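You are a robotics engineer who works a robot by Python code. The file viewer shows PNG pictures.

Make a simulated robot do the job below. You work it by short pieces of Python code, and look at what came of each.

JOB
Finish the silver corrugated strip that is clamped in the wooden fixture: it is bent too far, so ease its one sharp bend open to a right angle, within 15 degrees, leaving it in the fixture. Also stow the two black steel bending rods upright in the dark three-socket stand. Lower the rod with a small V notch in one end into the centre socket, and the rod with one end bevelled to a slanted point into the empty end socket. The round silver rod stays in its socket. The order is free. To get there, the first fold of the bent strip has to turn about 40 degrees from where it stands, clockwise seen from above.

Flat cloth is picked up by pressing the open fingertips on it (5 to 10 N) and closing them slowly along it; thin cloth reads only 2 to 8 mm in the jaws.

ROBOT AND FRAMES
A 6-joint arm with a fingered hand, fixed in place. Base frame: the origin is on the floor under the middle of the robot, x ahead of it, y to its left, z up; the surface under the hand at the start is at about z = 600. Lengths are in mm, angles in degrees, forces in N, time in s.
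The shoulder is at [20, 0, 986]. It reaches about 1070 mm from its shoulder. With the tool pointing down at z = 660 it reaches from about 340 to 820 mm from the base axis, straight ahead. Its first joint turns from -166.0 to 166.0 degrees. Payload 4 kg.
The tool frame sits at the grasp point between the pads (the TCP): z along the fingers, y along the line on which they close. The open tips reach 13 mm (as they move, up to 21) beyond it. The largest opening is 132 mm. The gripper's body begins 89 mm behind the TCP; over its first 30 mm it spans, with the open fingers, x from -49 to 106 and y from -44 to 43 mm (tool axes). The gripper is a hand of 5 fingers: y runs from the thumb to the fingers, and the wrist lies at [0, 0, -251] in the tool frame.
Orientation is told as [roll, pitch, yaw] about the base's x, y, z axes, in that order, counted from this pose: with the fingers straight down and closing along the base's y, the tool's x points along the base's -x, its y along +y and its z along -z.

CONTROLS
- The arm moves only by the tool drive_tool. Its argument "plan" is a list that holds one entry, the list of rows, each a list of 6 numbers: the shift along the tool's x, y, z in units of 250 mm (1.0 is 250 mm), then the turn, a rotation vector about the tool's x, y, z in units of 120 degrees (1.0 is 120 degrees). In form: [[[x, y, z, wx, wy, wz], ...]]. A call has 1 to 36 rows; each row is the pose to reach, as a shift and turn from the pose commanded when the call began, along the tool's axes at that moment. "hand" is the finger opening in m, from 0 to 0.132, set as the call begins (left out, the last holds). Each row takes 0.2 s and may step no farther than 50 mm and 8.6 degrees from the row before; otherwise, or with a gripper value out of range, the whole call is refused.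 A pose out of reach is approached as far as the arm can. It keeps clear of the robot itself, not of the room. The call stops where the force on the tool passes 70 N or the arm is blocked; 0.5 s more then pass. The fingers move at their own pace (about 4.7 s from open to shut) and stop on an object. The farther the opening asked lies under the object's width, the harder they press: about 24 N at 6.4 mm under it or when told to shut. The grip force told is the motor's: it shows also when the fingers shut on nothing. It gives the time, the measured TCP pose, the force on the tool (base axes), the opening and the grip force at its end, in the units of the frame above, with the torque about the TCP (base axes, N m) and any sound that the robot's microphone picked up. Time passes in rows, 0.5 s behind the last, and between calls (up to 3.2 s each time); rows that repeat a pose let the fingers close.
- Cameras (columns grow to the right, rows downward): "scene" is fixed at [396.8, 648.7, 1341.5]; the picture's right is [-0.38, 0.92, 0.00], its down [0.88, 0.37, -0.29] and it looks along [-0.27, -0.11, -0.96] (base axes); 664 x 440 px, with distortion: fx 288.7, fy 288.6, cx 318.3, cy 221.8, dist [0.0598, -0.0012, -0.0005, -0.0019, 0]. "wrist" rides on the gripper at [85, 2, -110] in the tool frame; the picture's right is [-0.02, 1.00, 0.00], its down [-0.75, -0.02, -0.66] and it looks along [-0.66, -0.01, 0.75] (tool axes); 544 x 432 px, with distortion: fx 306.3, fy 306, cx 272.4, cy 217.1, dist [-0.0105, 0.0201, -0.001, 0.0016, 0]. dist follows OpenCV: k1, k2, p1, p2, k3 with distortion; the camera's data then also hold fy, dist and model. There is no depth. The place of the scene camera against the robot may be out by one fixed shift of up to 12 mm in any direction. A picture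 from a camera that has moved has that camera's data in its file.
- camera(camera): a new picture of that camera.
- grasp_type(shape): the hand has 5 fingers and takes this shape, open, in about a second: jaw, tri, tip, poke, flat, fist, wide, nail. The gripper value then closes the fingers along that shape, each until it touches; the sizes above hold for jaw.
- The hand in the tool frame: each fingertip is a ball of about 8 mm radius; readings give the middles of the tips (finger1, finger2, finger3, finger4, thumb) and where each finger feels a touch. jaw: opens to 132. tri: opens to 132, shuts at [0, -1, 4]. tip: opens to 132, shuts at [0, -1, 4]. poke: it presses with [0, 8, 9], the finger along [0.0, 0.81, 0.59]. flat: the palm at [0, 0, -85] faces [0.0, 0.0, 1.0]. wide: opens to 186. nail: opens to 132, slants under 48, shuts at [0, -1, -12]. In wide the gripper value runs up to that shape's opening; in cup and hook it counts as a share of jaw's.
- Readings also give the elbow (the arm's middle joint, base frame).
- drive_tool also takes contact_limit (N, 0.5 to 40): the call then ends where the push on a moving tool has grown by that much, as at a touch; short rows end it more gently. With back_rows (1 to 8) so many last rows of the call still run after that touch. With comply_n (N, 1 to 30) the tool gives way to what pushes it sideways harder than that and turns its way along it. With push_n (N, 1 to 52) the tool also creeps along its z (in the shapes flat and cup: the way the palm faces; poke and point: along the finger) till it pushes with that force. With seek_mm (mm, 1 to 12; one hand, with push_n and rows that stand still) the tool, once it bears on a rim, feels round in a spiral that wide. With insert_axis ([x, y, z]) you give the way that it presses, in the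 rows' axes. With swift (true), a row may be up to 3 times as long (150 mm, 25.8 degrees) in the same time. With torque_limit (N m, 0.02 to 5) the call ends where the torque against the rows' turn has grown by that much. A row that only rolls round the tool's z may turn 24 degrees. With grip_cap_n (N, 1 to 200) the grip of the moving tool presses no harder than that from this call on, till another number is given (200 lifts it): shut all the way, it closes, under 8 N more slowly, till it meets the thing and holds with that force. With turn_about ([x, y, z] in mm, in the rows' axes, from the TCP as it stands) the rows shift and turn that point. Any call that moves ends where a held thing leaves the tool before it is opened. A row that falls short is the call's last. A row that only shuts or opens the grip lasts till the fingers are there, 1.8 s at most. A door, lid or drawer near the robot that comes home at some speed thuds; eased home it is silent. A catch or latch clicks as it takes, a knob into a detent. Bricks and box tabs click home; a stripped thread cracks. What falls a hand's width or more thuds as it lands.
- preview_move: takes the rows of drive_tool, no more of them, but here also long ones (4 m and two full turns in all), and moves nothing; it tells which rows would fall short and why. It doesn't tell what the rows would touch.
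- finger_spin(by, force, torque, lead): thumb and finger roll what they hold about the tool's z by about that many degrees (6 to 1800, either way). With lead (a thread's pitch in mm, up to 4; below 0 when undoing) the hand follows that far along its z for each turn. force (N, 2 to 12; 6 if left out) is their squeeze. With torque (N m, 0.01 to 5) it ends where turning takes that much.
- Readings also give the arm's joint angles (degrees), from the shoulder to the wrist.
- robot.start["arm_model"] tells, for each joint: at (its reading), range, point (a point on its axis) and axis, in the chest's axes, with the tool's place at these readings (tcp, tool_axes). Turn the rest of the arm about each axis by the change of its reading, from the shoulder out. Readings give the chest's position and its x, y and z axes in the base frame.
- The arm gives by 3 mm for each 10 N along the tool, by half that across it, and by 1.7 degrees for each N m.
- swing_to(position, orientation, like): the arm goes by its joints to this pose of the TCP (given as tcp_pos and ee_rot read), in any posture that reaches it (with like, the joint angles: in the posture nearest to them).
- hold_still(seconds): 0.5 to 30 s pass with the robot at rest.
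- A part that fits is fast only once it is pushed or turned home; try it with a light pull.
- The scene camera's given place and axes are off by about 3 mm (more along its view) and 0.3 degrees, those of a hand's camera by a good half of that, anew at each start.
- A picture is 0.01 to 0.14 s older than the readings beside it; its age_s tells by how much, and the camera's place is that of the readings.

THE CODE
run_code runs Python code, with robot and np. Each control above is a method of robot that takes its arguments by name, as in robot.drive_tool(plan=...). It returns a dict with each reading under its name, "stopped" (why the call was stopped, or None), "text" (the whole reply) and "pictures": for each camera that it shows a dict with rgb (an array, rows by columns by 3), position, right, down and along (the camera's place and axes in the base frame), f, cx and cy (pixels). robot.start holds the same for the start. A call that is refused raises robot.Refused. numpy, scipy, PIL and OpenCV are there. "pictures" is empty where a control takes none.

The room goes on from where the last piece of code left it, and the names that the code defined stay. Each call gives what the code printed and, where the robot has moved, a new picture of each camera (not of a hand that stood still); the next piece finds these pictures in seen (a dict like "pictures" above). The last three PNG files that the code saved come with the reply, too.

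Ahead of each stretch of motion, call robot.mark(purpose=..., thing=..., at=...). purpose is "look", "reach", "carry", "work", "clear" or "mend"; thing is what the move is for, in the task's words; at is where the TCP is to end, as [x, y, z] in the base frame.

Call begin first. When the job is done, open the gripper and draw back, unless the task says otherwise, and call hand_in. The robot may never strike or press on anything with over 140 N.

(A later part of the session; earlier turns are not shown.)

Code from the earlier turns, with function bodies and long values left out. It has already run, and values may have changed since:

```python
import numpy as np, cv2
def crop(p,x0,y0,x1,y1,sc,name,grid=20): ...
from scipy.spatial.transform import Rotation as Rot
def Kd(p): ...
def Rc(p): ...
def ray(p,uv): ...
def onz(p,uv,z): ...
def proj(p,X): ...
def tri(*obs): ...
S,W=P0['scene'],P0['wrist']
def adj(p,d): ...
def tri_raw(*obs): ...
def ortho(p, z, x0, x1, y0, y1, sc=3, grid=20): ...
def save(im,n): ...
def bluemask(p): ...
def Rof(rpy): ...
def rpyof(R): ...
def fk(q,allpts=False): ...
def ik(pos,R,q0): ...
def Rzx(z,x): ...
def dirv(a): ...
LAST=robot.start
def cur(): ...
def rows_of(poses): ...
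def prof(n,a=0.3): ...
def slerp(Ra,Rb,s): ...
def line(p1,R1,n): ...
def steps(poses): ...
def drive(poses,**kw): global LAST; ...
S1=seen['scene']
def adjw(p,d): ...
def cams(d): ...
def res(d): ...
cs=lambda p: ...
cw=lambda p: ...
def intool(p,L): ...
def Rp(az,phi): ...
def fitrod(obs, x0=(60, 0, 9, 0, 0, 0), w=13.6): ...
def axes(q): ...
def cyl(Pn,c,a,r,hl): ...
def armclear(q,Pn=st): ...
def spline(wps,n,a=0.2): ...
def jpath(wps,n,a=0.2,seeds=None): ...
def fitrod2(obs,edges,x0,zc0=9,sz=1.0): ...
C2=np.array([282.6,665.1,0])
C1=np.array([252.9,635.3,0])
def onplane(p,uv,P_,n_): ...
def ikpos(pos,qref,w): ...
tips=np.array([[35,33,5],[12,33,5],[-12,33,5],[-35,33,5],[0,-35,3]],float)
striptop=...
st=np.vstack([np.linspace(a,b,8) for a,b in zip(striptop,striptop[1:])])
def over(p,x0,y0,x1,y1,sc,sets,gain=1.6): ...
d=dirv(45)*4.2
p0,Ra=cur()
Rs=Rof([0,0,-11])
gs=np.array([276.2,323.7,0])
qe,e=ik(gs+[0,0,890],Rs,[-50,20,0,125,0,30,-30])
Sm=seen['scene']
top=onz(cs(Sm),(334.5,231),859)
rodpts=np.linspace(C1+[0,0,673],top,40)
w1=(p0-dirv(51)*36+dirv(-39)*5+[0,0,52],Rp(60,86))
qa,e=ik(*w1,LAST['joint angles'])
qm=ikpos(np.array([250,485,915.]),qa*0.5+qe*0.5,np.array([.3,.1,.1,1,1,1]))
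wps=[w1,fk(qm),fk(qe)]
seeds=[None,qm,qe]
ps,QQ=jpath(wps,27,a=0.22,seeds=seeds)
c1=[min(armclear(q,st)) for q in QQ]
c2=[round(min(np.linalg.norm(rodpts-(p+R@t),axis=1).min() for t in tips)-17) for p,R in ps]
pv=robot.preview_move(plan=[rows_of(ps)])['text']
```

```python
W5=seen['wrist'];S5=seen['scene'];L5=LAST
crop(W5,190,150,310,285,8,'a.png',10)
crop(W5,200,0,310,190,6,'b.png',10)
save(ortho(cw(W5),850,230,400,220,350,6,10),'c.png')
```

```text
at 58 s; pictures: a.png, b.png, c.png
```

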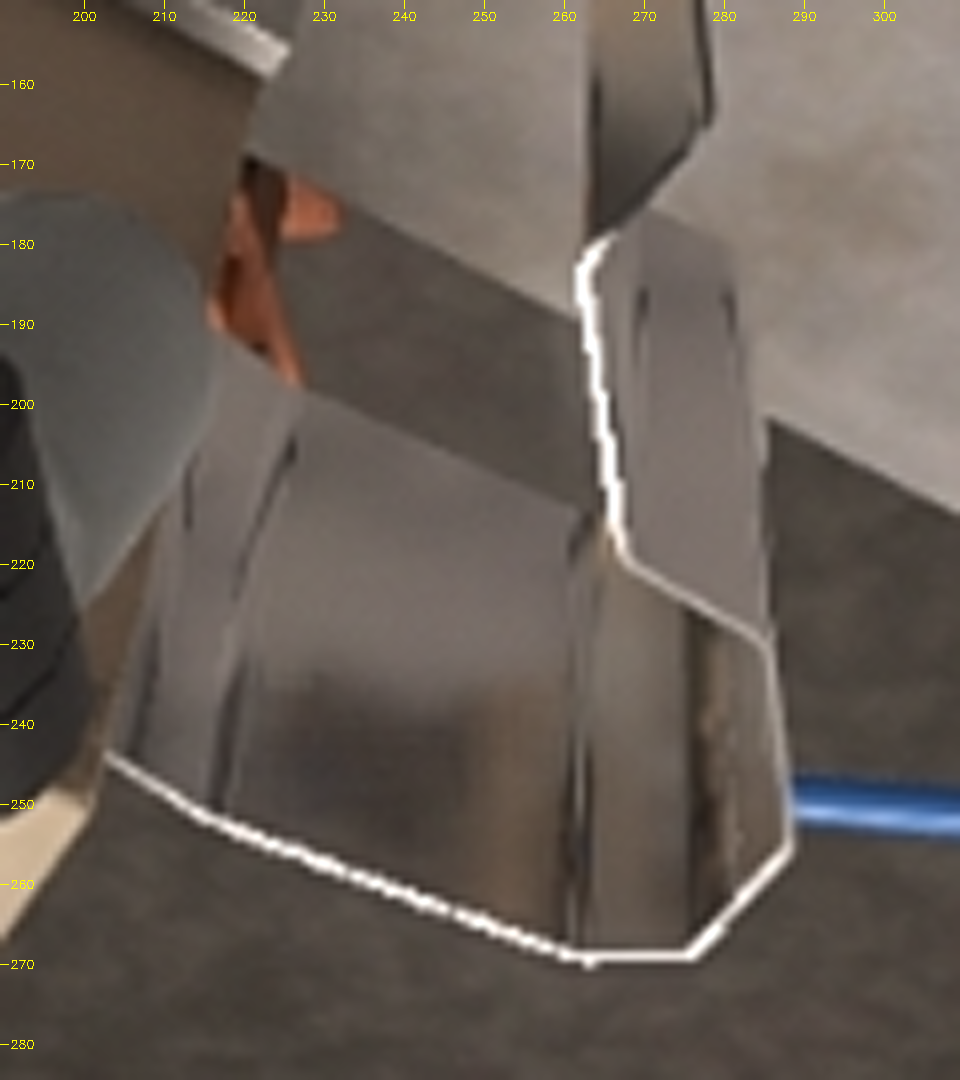

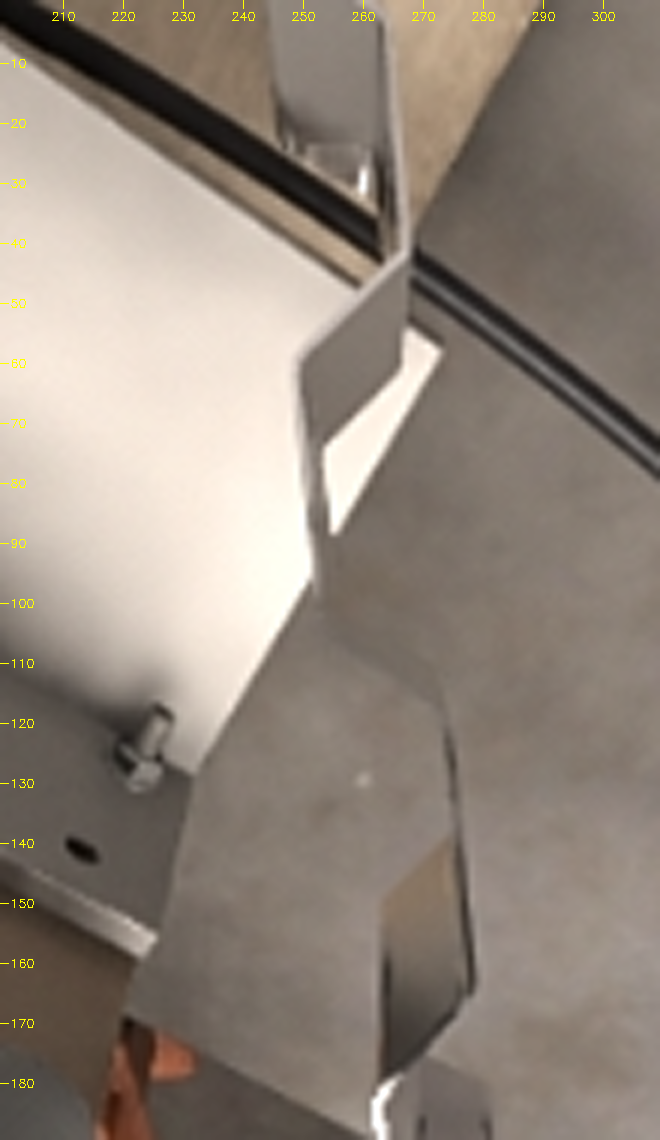

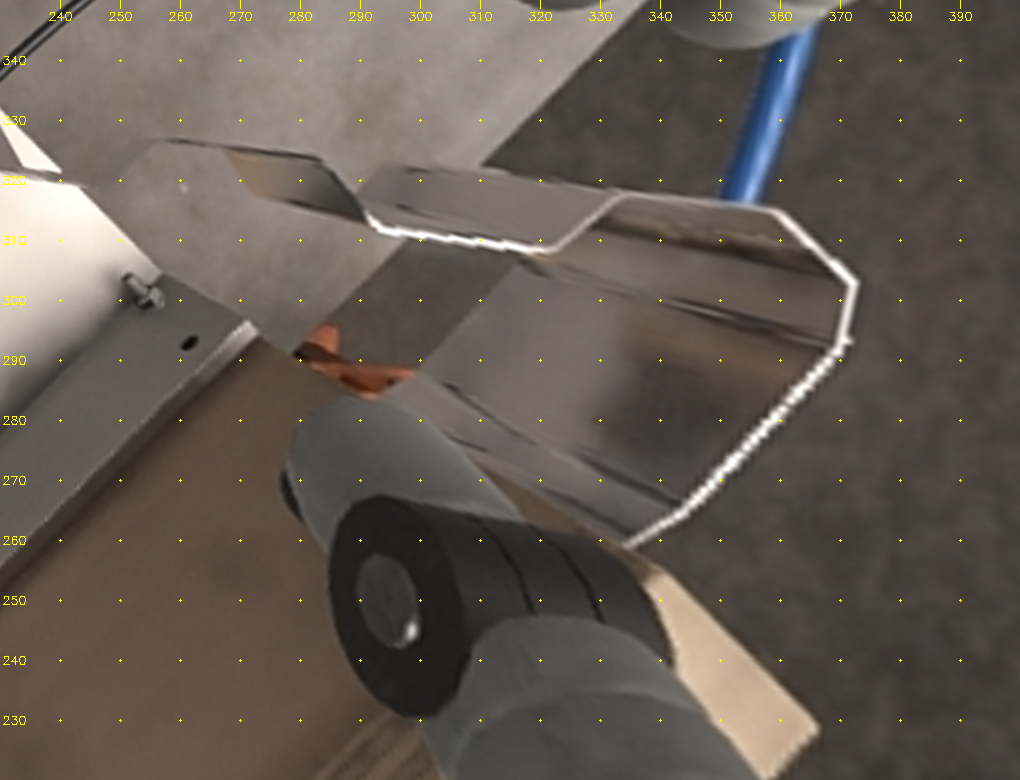

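```python
TP={}
for k,o in {'hinge':((262.5,269.3),(127.5,214),(62,258.5)),'a':((276,269),(133.5,217),None),'b':((288.5,255.5),(143.5,213.3),None),'c':((285.3,230),(152.5,203),(70,235)),'d':((267,219.3),(151.8,193.8),(55,225)),'e':((262,182),(162,184.3),(48,202)),'f':((278,165.5),(170.5,182.3),(57.2,191.5)),'g':((273,115),(182.5,174.5),(53.3,164)),'h':((252.3,102),(181.5,169.7),(39,151.5)),'i':((249,59),(190.5,164.5),(38.5,124)),'j':((267.5,41),(198.5,165.5),(51,116.5)),'k':((215,251.5),(122.7,196.5),(23,242))}.items():
    X,e=tri(*[(c,u) for c,u in zip((cw(W5),cs(S),cw(W)),o) if u]);TP[k]=X;print(k,X,e)
H=np.array([370.3,293.2,0])
gs=(TP['f']+TP['g'])/2;gs[2]=0;Rs=Rof([0,0,-10.5]);gs=gs-Rs[:,1]*0.5
print(gs)
robot.mark(purpose='reach',thing='silver corrugated strip',at=[float(gs[0]),float(gs[1]),810.0])
r=drive(line(gs+[0,0,810],Rs,7),hand=0.044)
```

```text
hinge [369.5 293.4 850.1] [0.6, 0.3, 0.7]
a [370.3 304.2 850.7] [1.1, 1.1]
b [358.2 315.7 850.3] [0.7, 0.7]
c [335.8 317.6 847.7] [0.2, 0.5, 0.4]
d [322.  308.4 848.4] [1.0, 0.5, 0.8]
e [298.  310.4 841.7] [0.1, 0.2, 0.3]
f [288.6 322.1 840.1] [0.9, 1.3, 1.6]
g [263.8 325.3 829.1] [0.7, 0.3, 0.9]
h [254.7 315.  824.2] [0.5, 0.3, 0.3]
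i [235.  317.5 811.8] [0.8, 0.7, 0.9]
j [229.6 329.5 808. ] [0.7, 0.5, 0.4]
k [345.1 264.5 847.6] [1.1, 1.3, 0.2]
[276.11 323.21   0.  ]
time_s: 59.8
tcp_pos: [276.4, 323.7, 810.5]
ee_rot: [0.0, -0.1, -10.3]
force: [0.5, 0.8, -0.9]
ft_torque: [0.06, -0.01, 0.02]
opening: 43.6
gripper_force: 0.0
shape: jaw
fingertips: [[34.8, 29.7, 4.6], [11.6, 30.0, 4.3], [-12.6, 28.4, 5.1], [-35.5, 29.8, 6.3], [-0.1, -31.9, 3.7]]
joint angles: [-51.9, 26.2, 0.0, 131.0, 0.1, 22.8, -27.9]
elbow: [166.3, 183.8, 1376.3]
joints allow a turn about the tool's z of: [200.0, -140.0]
chest position: [-0.3, -0.1, 986.3]
chest axes: [[1.0, 0.0, 0.0], [0.0, 1.0, 0.0], [0.0, 0.0, 1.0]]
at 60 s; pictures: scene, wrist
```

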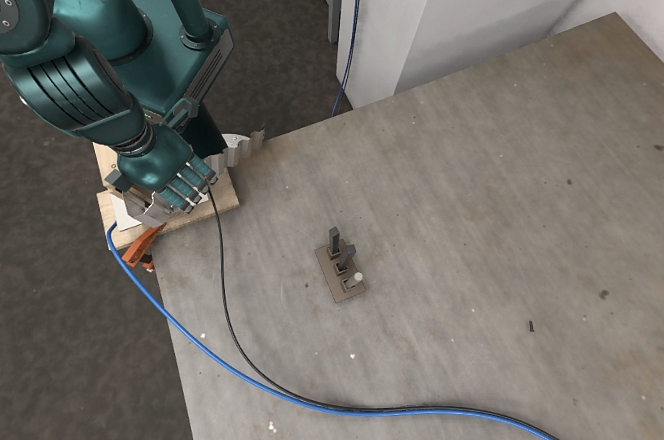

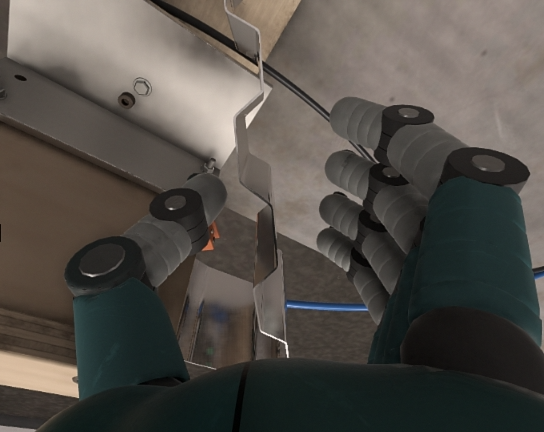

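```python
robot.mark(purpose='work',thing='silver corrugated strip',at=[float(v) for v in cur()[0]])
r=drive([cur()],hand=0.0)
```

```text
time_s: 62.2
tcp_pos: [276.5, 323.9, 810.6]
ee_rot: [0.1, -0.1, -10.3]
force: [-0.1, -0.2, 1.3]
mean force: [0.12, -0.11, 0.15]
ft_torque: [0.02, 0.0, 0.02]
opening: 0.0
gripper_force: 10.9
shape: jaw
fingertips: [[34.6, 6.2, 4.5], [11.8, 4.3, 4.9], [-11.8, 6.8, 6.1], [-35.1, 4.2, 5.2], [0.4, -13.8, 3.5]]
touch: [-, -, [-12.7, -0.8, 5.5], -, [7.3, -8.2, 5.4]]
joint angles: [-51.9, 26.2, 0.0, 130.9, 0.1, 22.8, -27.9]
elbow: [166.3, 183.8, 1376.3]
joints allow a turn about the tool's z of: [200.0, -140.0]
chest position: [-0.3, -0.1, 986.3]
chest axes: [[1.0, 0.0, 0.0], [0.0, 1.0, 0.0], [0.0, 0.0, 1.0]]
at 62 s; pictures: scene, wrist
```

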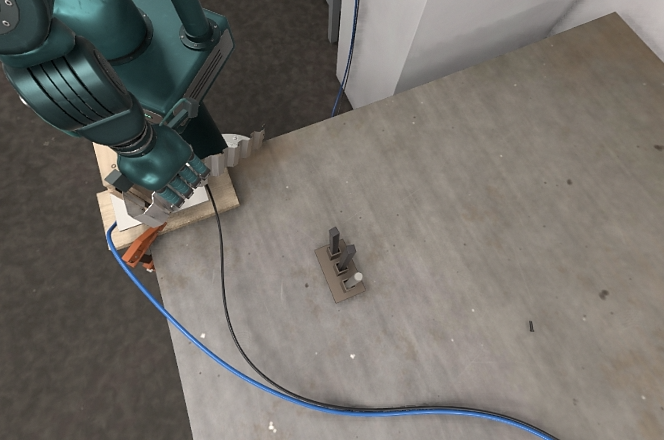

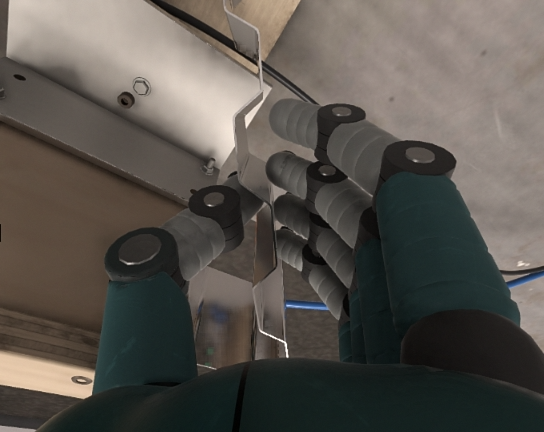

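```python
H=np.array([370.0,293.4,0]);Pg,Rg=cur();S6=seen['scene'];W6=seen['wrist']
def arc(deg,n,a=0.25):
    p0,Ra=cur();o=[]
    for s in prof(n,a):
        Rz=Rot.from_rotvec([0,0,-np.radians(deg*s)]).as_matrix();o.append((H+Rz@(p0-H),Rz@Ra))
    return o
ps=arc(15,8);print(robot.preview_move(plan=[rows_of(arc(48,16))])['text'])
robot.mark(purpose='work',thing='silver corrugated strip',at=[float(v) for v in arc(41,2)[-1][0]])
r=drive(ps,contact_limit=32)
```

```text
every row is in reach
fingertips at the last pose, as now bent (base frame): [[316.0, 416.0, 805.0], [327.0, 395.0, 805.0], [342.0, 377.0, 804.0], [351.0, 355.0, 805.0], [318.0, 376.0, 807.0]]
time_s: 64.2
tcp_pos: [284.4, 346.7, 811.3]
ee_rot: [-0.3, 0.1, -24.8]
force: [-5.8, -1.4, 0.6]
ft_torque: [0.02, -0.02, 0.21]
opening: 0.0
gripper_force: 23.8
shape: jaw
fingertips: [[34.7, -2.7, 1.6], [11.8, 0.3, 4.1], [-12.6, 5.3, 5.5], [-34.8, -2.6, 3.4], [-0.2, -7.1, 2.2]]
touch: [-, [6.3, -3.1, 3.5], [-12.3, -0.5, 4.8], [-35.1, -8.8, 3.2], [1.6, -1.5, 2.0]]
joint angles: [-52.6, 28.0, 0.0, 126.9, -0.1, 25.5, -12.6]
elbow: [172.1, 198.5, 1367.5]
joints allow a turn about the tool's z of: [180.0, -160.0]
chest position: [-0.4, -0.1, 986.3]
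chest axes: [[1.0, 0.0, 0.0001], [0.0, 1.0, 0.0], [-0.0001, 0.0, 1.0]]
at 64 s; pictures: scene, wrist
```

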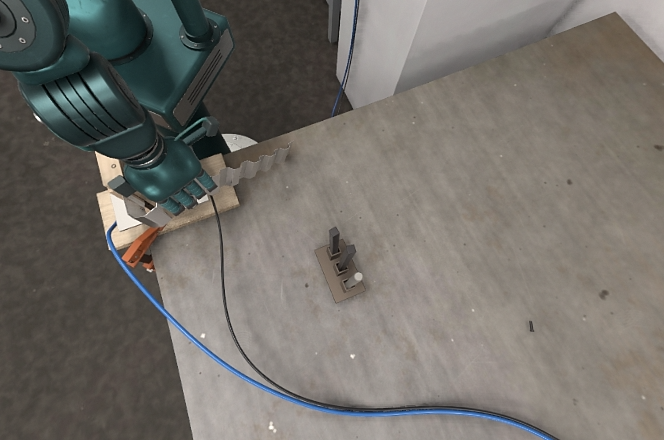

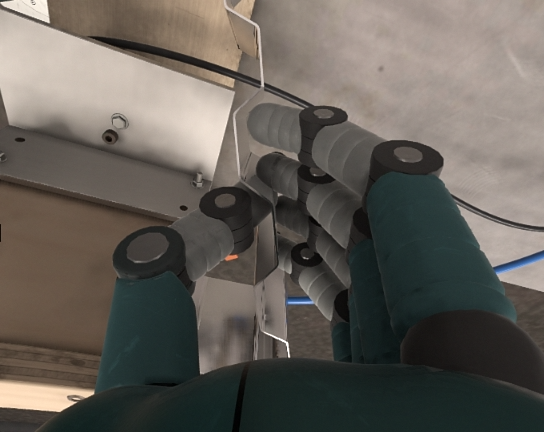

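```python
S7=seen['scene']
ps=arc(28,14)
robot.mark(purpose='work',thing='silver corrugated strip',at=[float(v) for v in ps[-1][0]])
r=drive(ps,contact_limit=25)
```

```text
time_s: 67.2
tcp_pos: [317.5, 383.9, 809.7]
ee_rot: [-0.1, 0.6, -52.6]
force: [-9.5, 6.9, 0.5]
ft_torque: [0.12, 0.04, 0.09]
opening: 0.0
gripper_force: 24.2
shape: jaw
fingertips: [[34.7, -2.7, 1.6], [12.1, 0.8, 4.9], [-11.7, 4.6, 5.1], [-35.5, -3.8, 2.1], [-0.3, -9.5, 1.8]]
touch: [-, [7.9, -3.8, 3.1], [-11.9, -0.2, 6.1], [-34.4, -10.0, 2.5], [1.0, -2.2, 1.7]]
joint angles: [-51.7, 31.6, 0.0, 118.6, -0.7, 29.9, 14.7]
elbow: [189.3, 213.8, 1349.9]
joints allow a turn about the tool's z of: [150.0, -180.0]
chest position: [-0.4, 0.0, 986.3]
chest axes: [[1.0, 0.0001, 0.0001], [-0.0001, 1.0, -0.0001], [-0.0001, 0.0001, 1.0]]
at 67 s; pictures: scene, wrist
```

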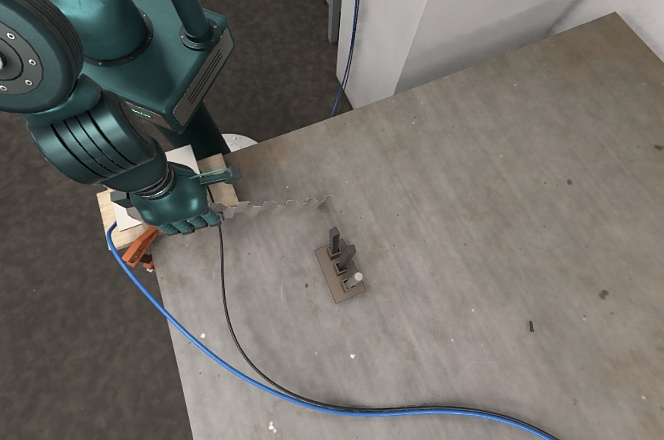

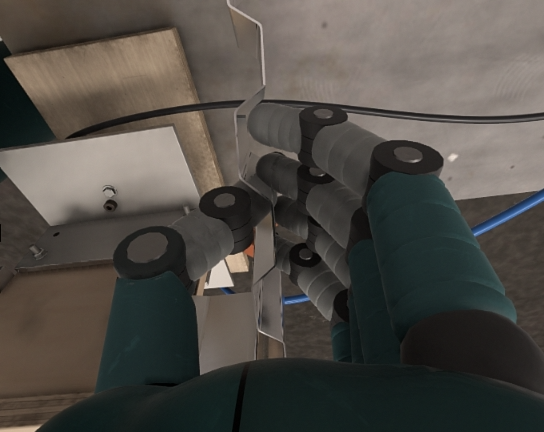

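```python
S8=seen['scene'];W8=seen['wrist']
robot.mark(purpose='clear',thing='silver corrugated strip',at=[float(v) for v in cur()[0]])
r=drive([cur()],hand=0.048)
```

```text
time_s: 69.8
tcp_pos: [317.4, 382.8, 810.8]
ee_rot: [-0.2, 0.6, -52.3]
force: [-0.1, 0.4, 0.4]
mean force: [-0.21, -0.03, 0.01]
ft_torque: [0.03, 0.01, -0.01]
opening: 47.6
gripper_force: 0.0
shape: jaw
fingertips: [[34.7, 30.4, 4.9], [12.3, 31.8, 5.3], [-11.6, 30.7, 5.7], [-34.7, 30.6, 4.6], [0.1, -35.0, 2.9]]
joint angles: [-51.8, 31.6, 0.0, 118.7, -0.7, 29.8, 14.6]
elbow: [195.0, 214.9, 1353.4]
joints allow a turn about the tool's z of: [150.0, -180.0]
chest position: [-0.3, -0.1, 986.3]
chest axes: [[1.0, 0.0, 0.0], [0.0, 1.0, 0.0], [0.0, 0.0, 1.0]]
at 70 s; pictures: scene, wrist
```

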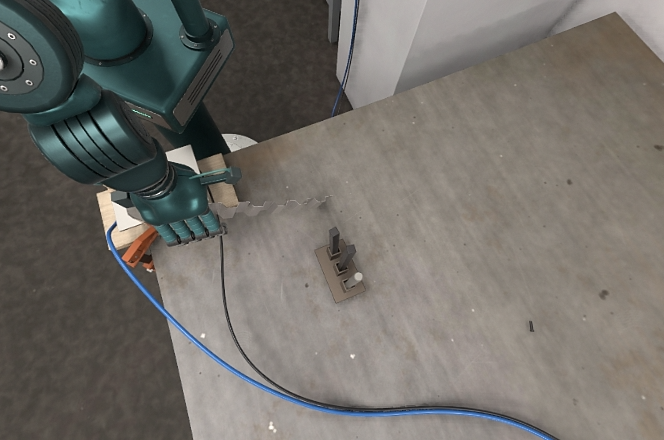

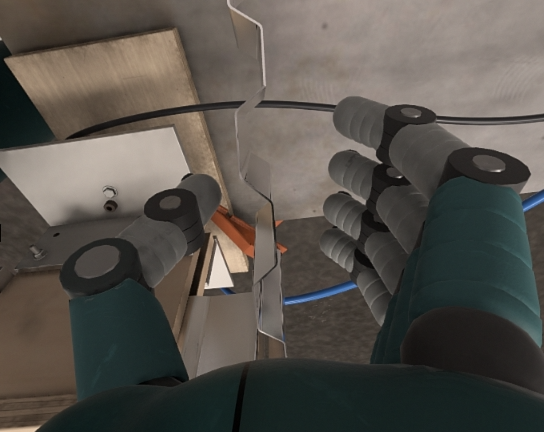

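```python
p0,Ra=cur();e=np.array([292,415,950.])
ps=[(np.r_[(p0+(e-p0)*max(0,(s-0.4)/0.6)**2)[:2],p0[2]+(e[2]-p0[2])*s],Ra) for s in prof(9)]
robot.mark(purpose='clear',thing='silver corrugated strip',at=[float(v) for v in e])
r=drive(ps)
Wf=robot.camera(camera='wrist')['pictures']['wrist'];Sf=robot.camera(camera='scene')['pictures']['scene']
Rz=Rot.from_rotvec([0,0,-np.radians(42)]).as_matrix()
mv=[H+Rz@(TP[k]-H) for k in 'abcdefghij'];fx=[TP['hinge'],TP['k']]
save(over(cw(Wf),170,0,350,280,4,[(mv,(255,0,0)),(fx,(0,255,0))],1.0),'a.png')
save(over(cs(Sf),90,150,380,310,4,[(mv+[H+Rz@(v-H) for v in striptop[5:]],(255,0,0)),(fx,(0,255,0))],1.0),'b.png')
save(ortho(cw(Wf),850,260,400,220,420,5,10),'c.png')
```

```text
time_s: 72.1
tcp_pos: [296.6, 412.0, 950.3]
ee_rot: [-0.2, 0.2, -53.4]
force: [-0.4, 0.4, -0.2]
ft_torque: [0.02, -0.01, 0.03]
opening: 47.5
gripper_force: 0.2
shape: jaw
fingertips: [[34.7, 30.4, 4.9], [12.3, 31.8, 5.3], [-12.1, 31.2, 5.7], [-34.6, 32.4, 4.2], [0.1, -35.0, 2.9]]
joint angles: [-56.0, 20.3, 0.0, 109.1, -0.3, 50.7, 19.6]
elbow: [127.9, 163.1, 1399.0]
joints allow a turn about the tool's z of: [150.0, -190.0]
chest position: [-0.3, -0.1, 986.3]
chest axes: [[1.0, 0.0, 0.0], [0.0, 1.0, 0.0], [0.0, 0.0, 1.0]]
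at 72 s; pictures: scene, wrist, a.png, b.png, c.png
```

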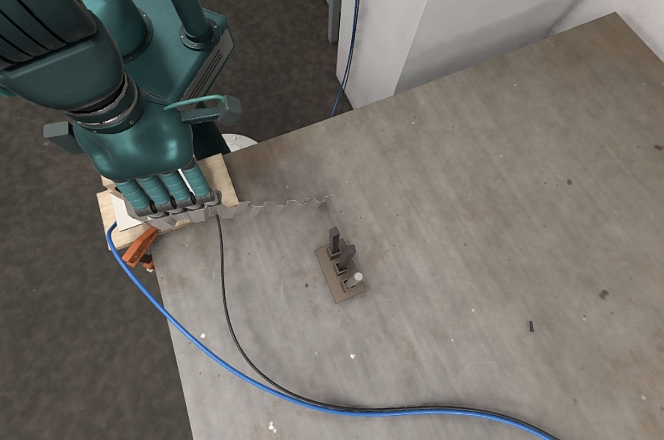

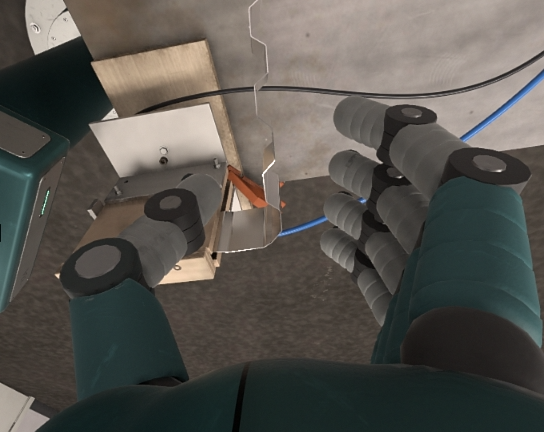

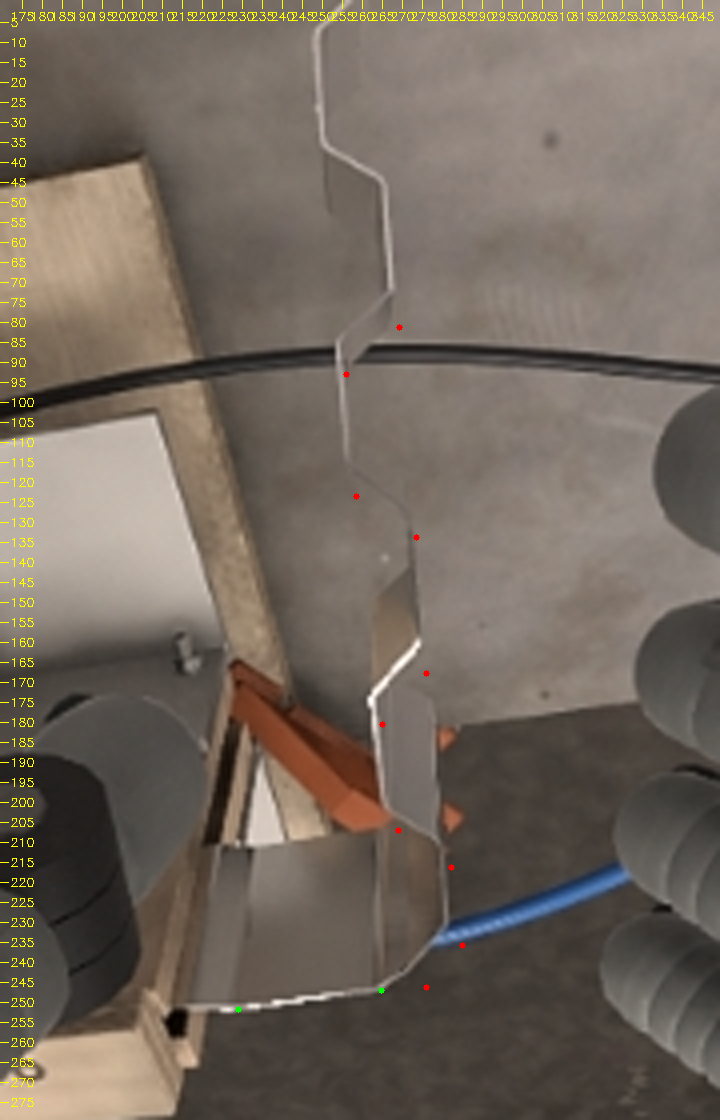

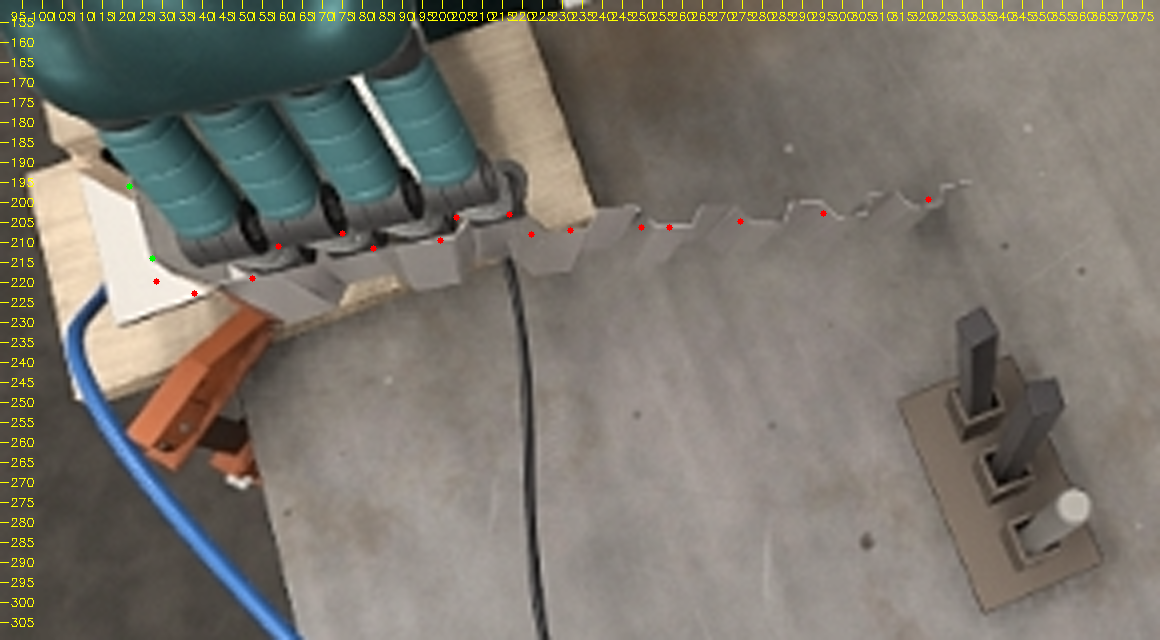

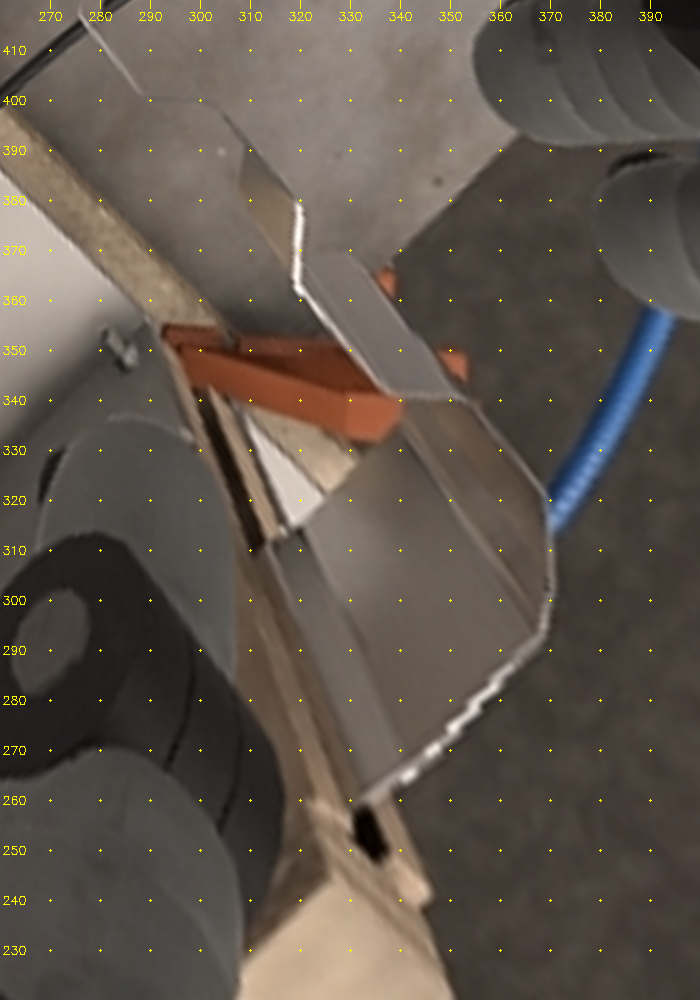

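```python
now={'b':(281,231.5),'c':(279.5,210),'d':(265.5,201),'e':(262,174),'f':(274.5,160.5),'g':(271.5,127),'h':(256.5,116),'i':(253.7,85),'j':(267.3,72)}
A=np.array([TP[k][:2] for k in now]);B=np.array([onz(cw(Wf),u,TP[k][2])[:2] for k,u in now.items()])
a=A-A.mean(0);b=B-B.mean(0);th=np.degrees(np.arctan2((a[:,0]*b[:,1]-a[:,1]*b[:,0]).sum(),(a*b).sum()))
d=B[-1]-B[0];hd=np.degrees(np.arctan2(d[1],d[0]));print('turned',th,'heading',hd,'inner angle',180-(hd-45))
for n_,u,c in(('bevel',(333.7,231.3),C1),('notch',(350.7,248.5),C2)):
    t=onz(cs(Sf),u,859);print(n_,t,'lean',np.degrees(np.arctan(np.linalg.norm((t-c)[:2])/217)))
df=np.abs(Sf['rgb'].astype(int)-S1['rgb'].astype(int)).max(2)
save(np.hstack([np.clip(df*4,0,255).astype(np.uint8)]),'a.png');crop(Sf,305,215,375,310,9,'b.png',10)
```

```text
turned -43.002533894528604 heading 130.71803101299687 inner angle 94.28196898700313
bevel [263.28 628.84 859.  ] lean 3.2245371425407683
notch [279.61 665.82 859.  ] lean 0.8129546694056715
at 72 s; pictures: a.png, b.png
```

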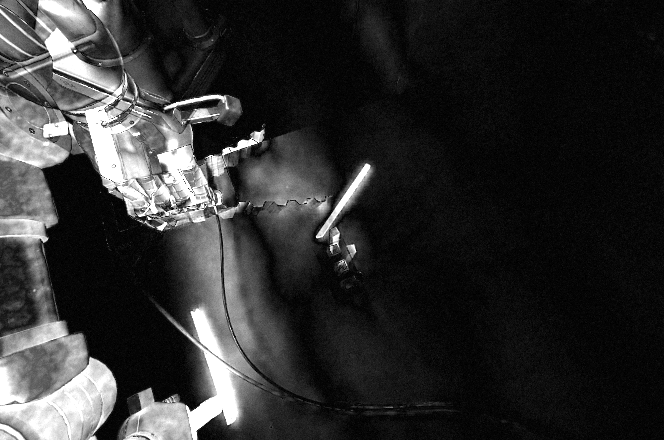

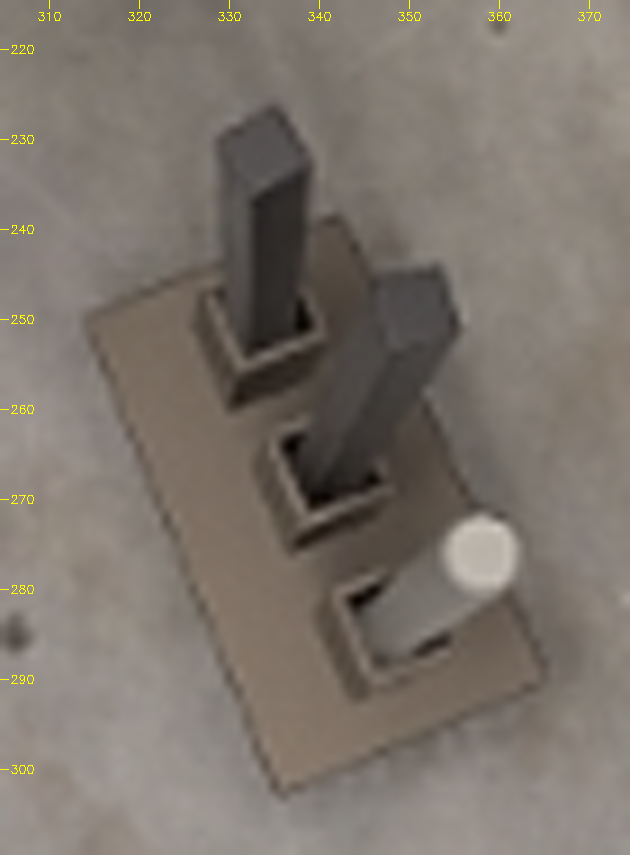

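Request:
hand_in()

```text
Handed in.
```

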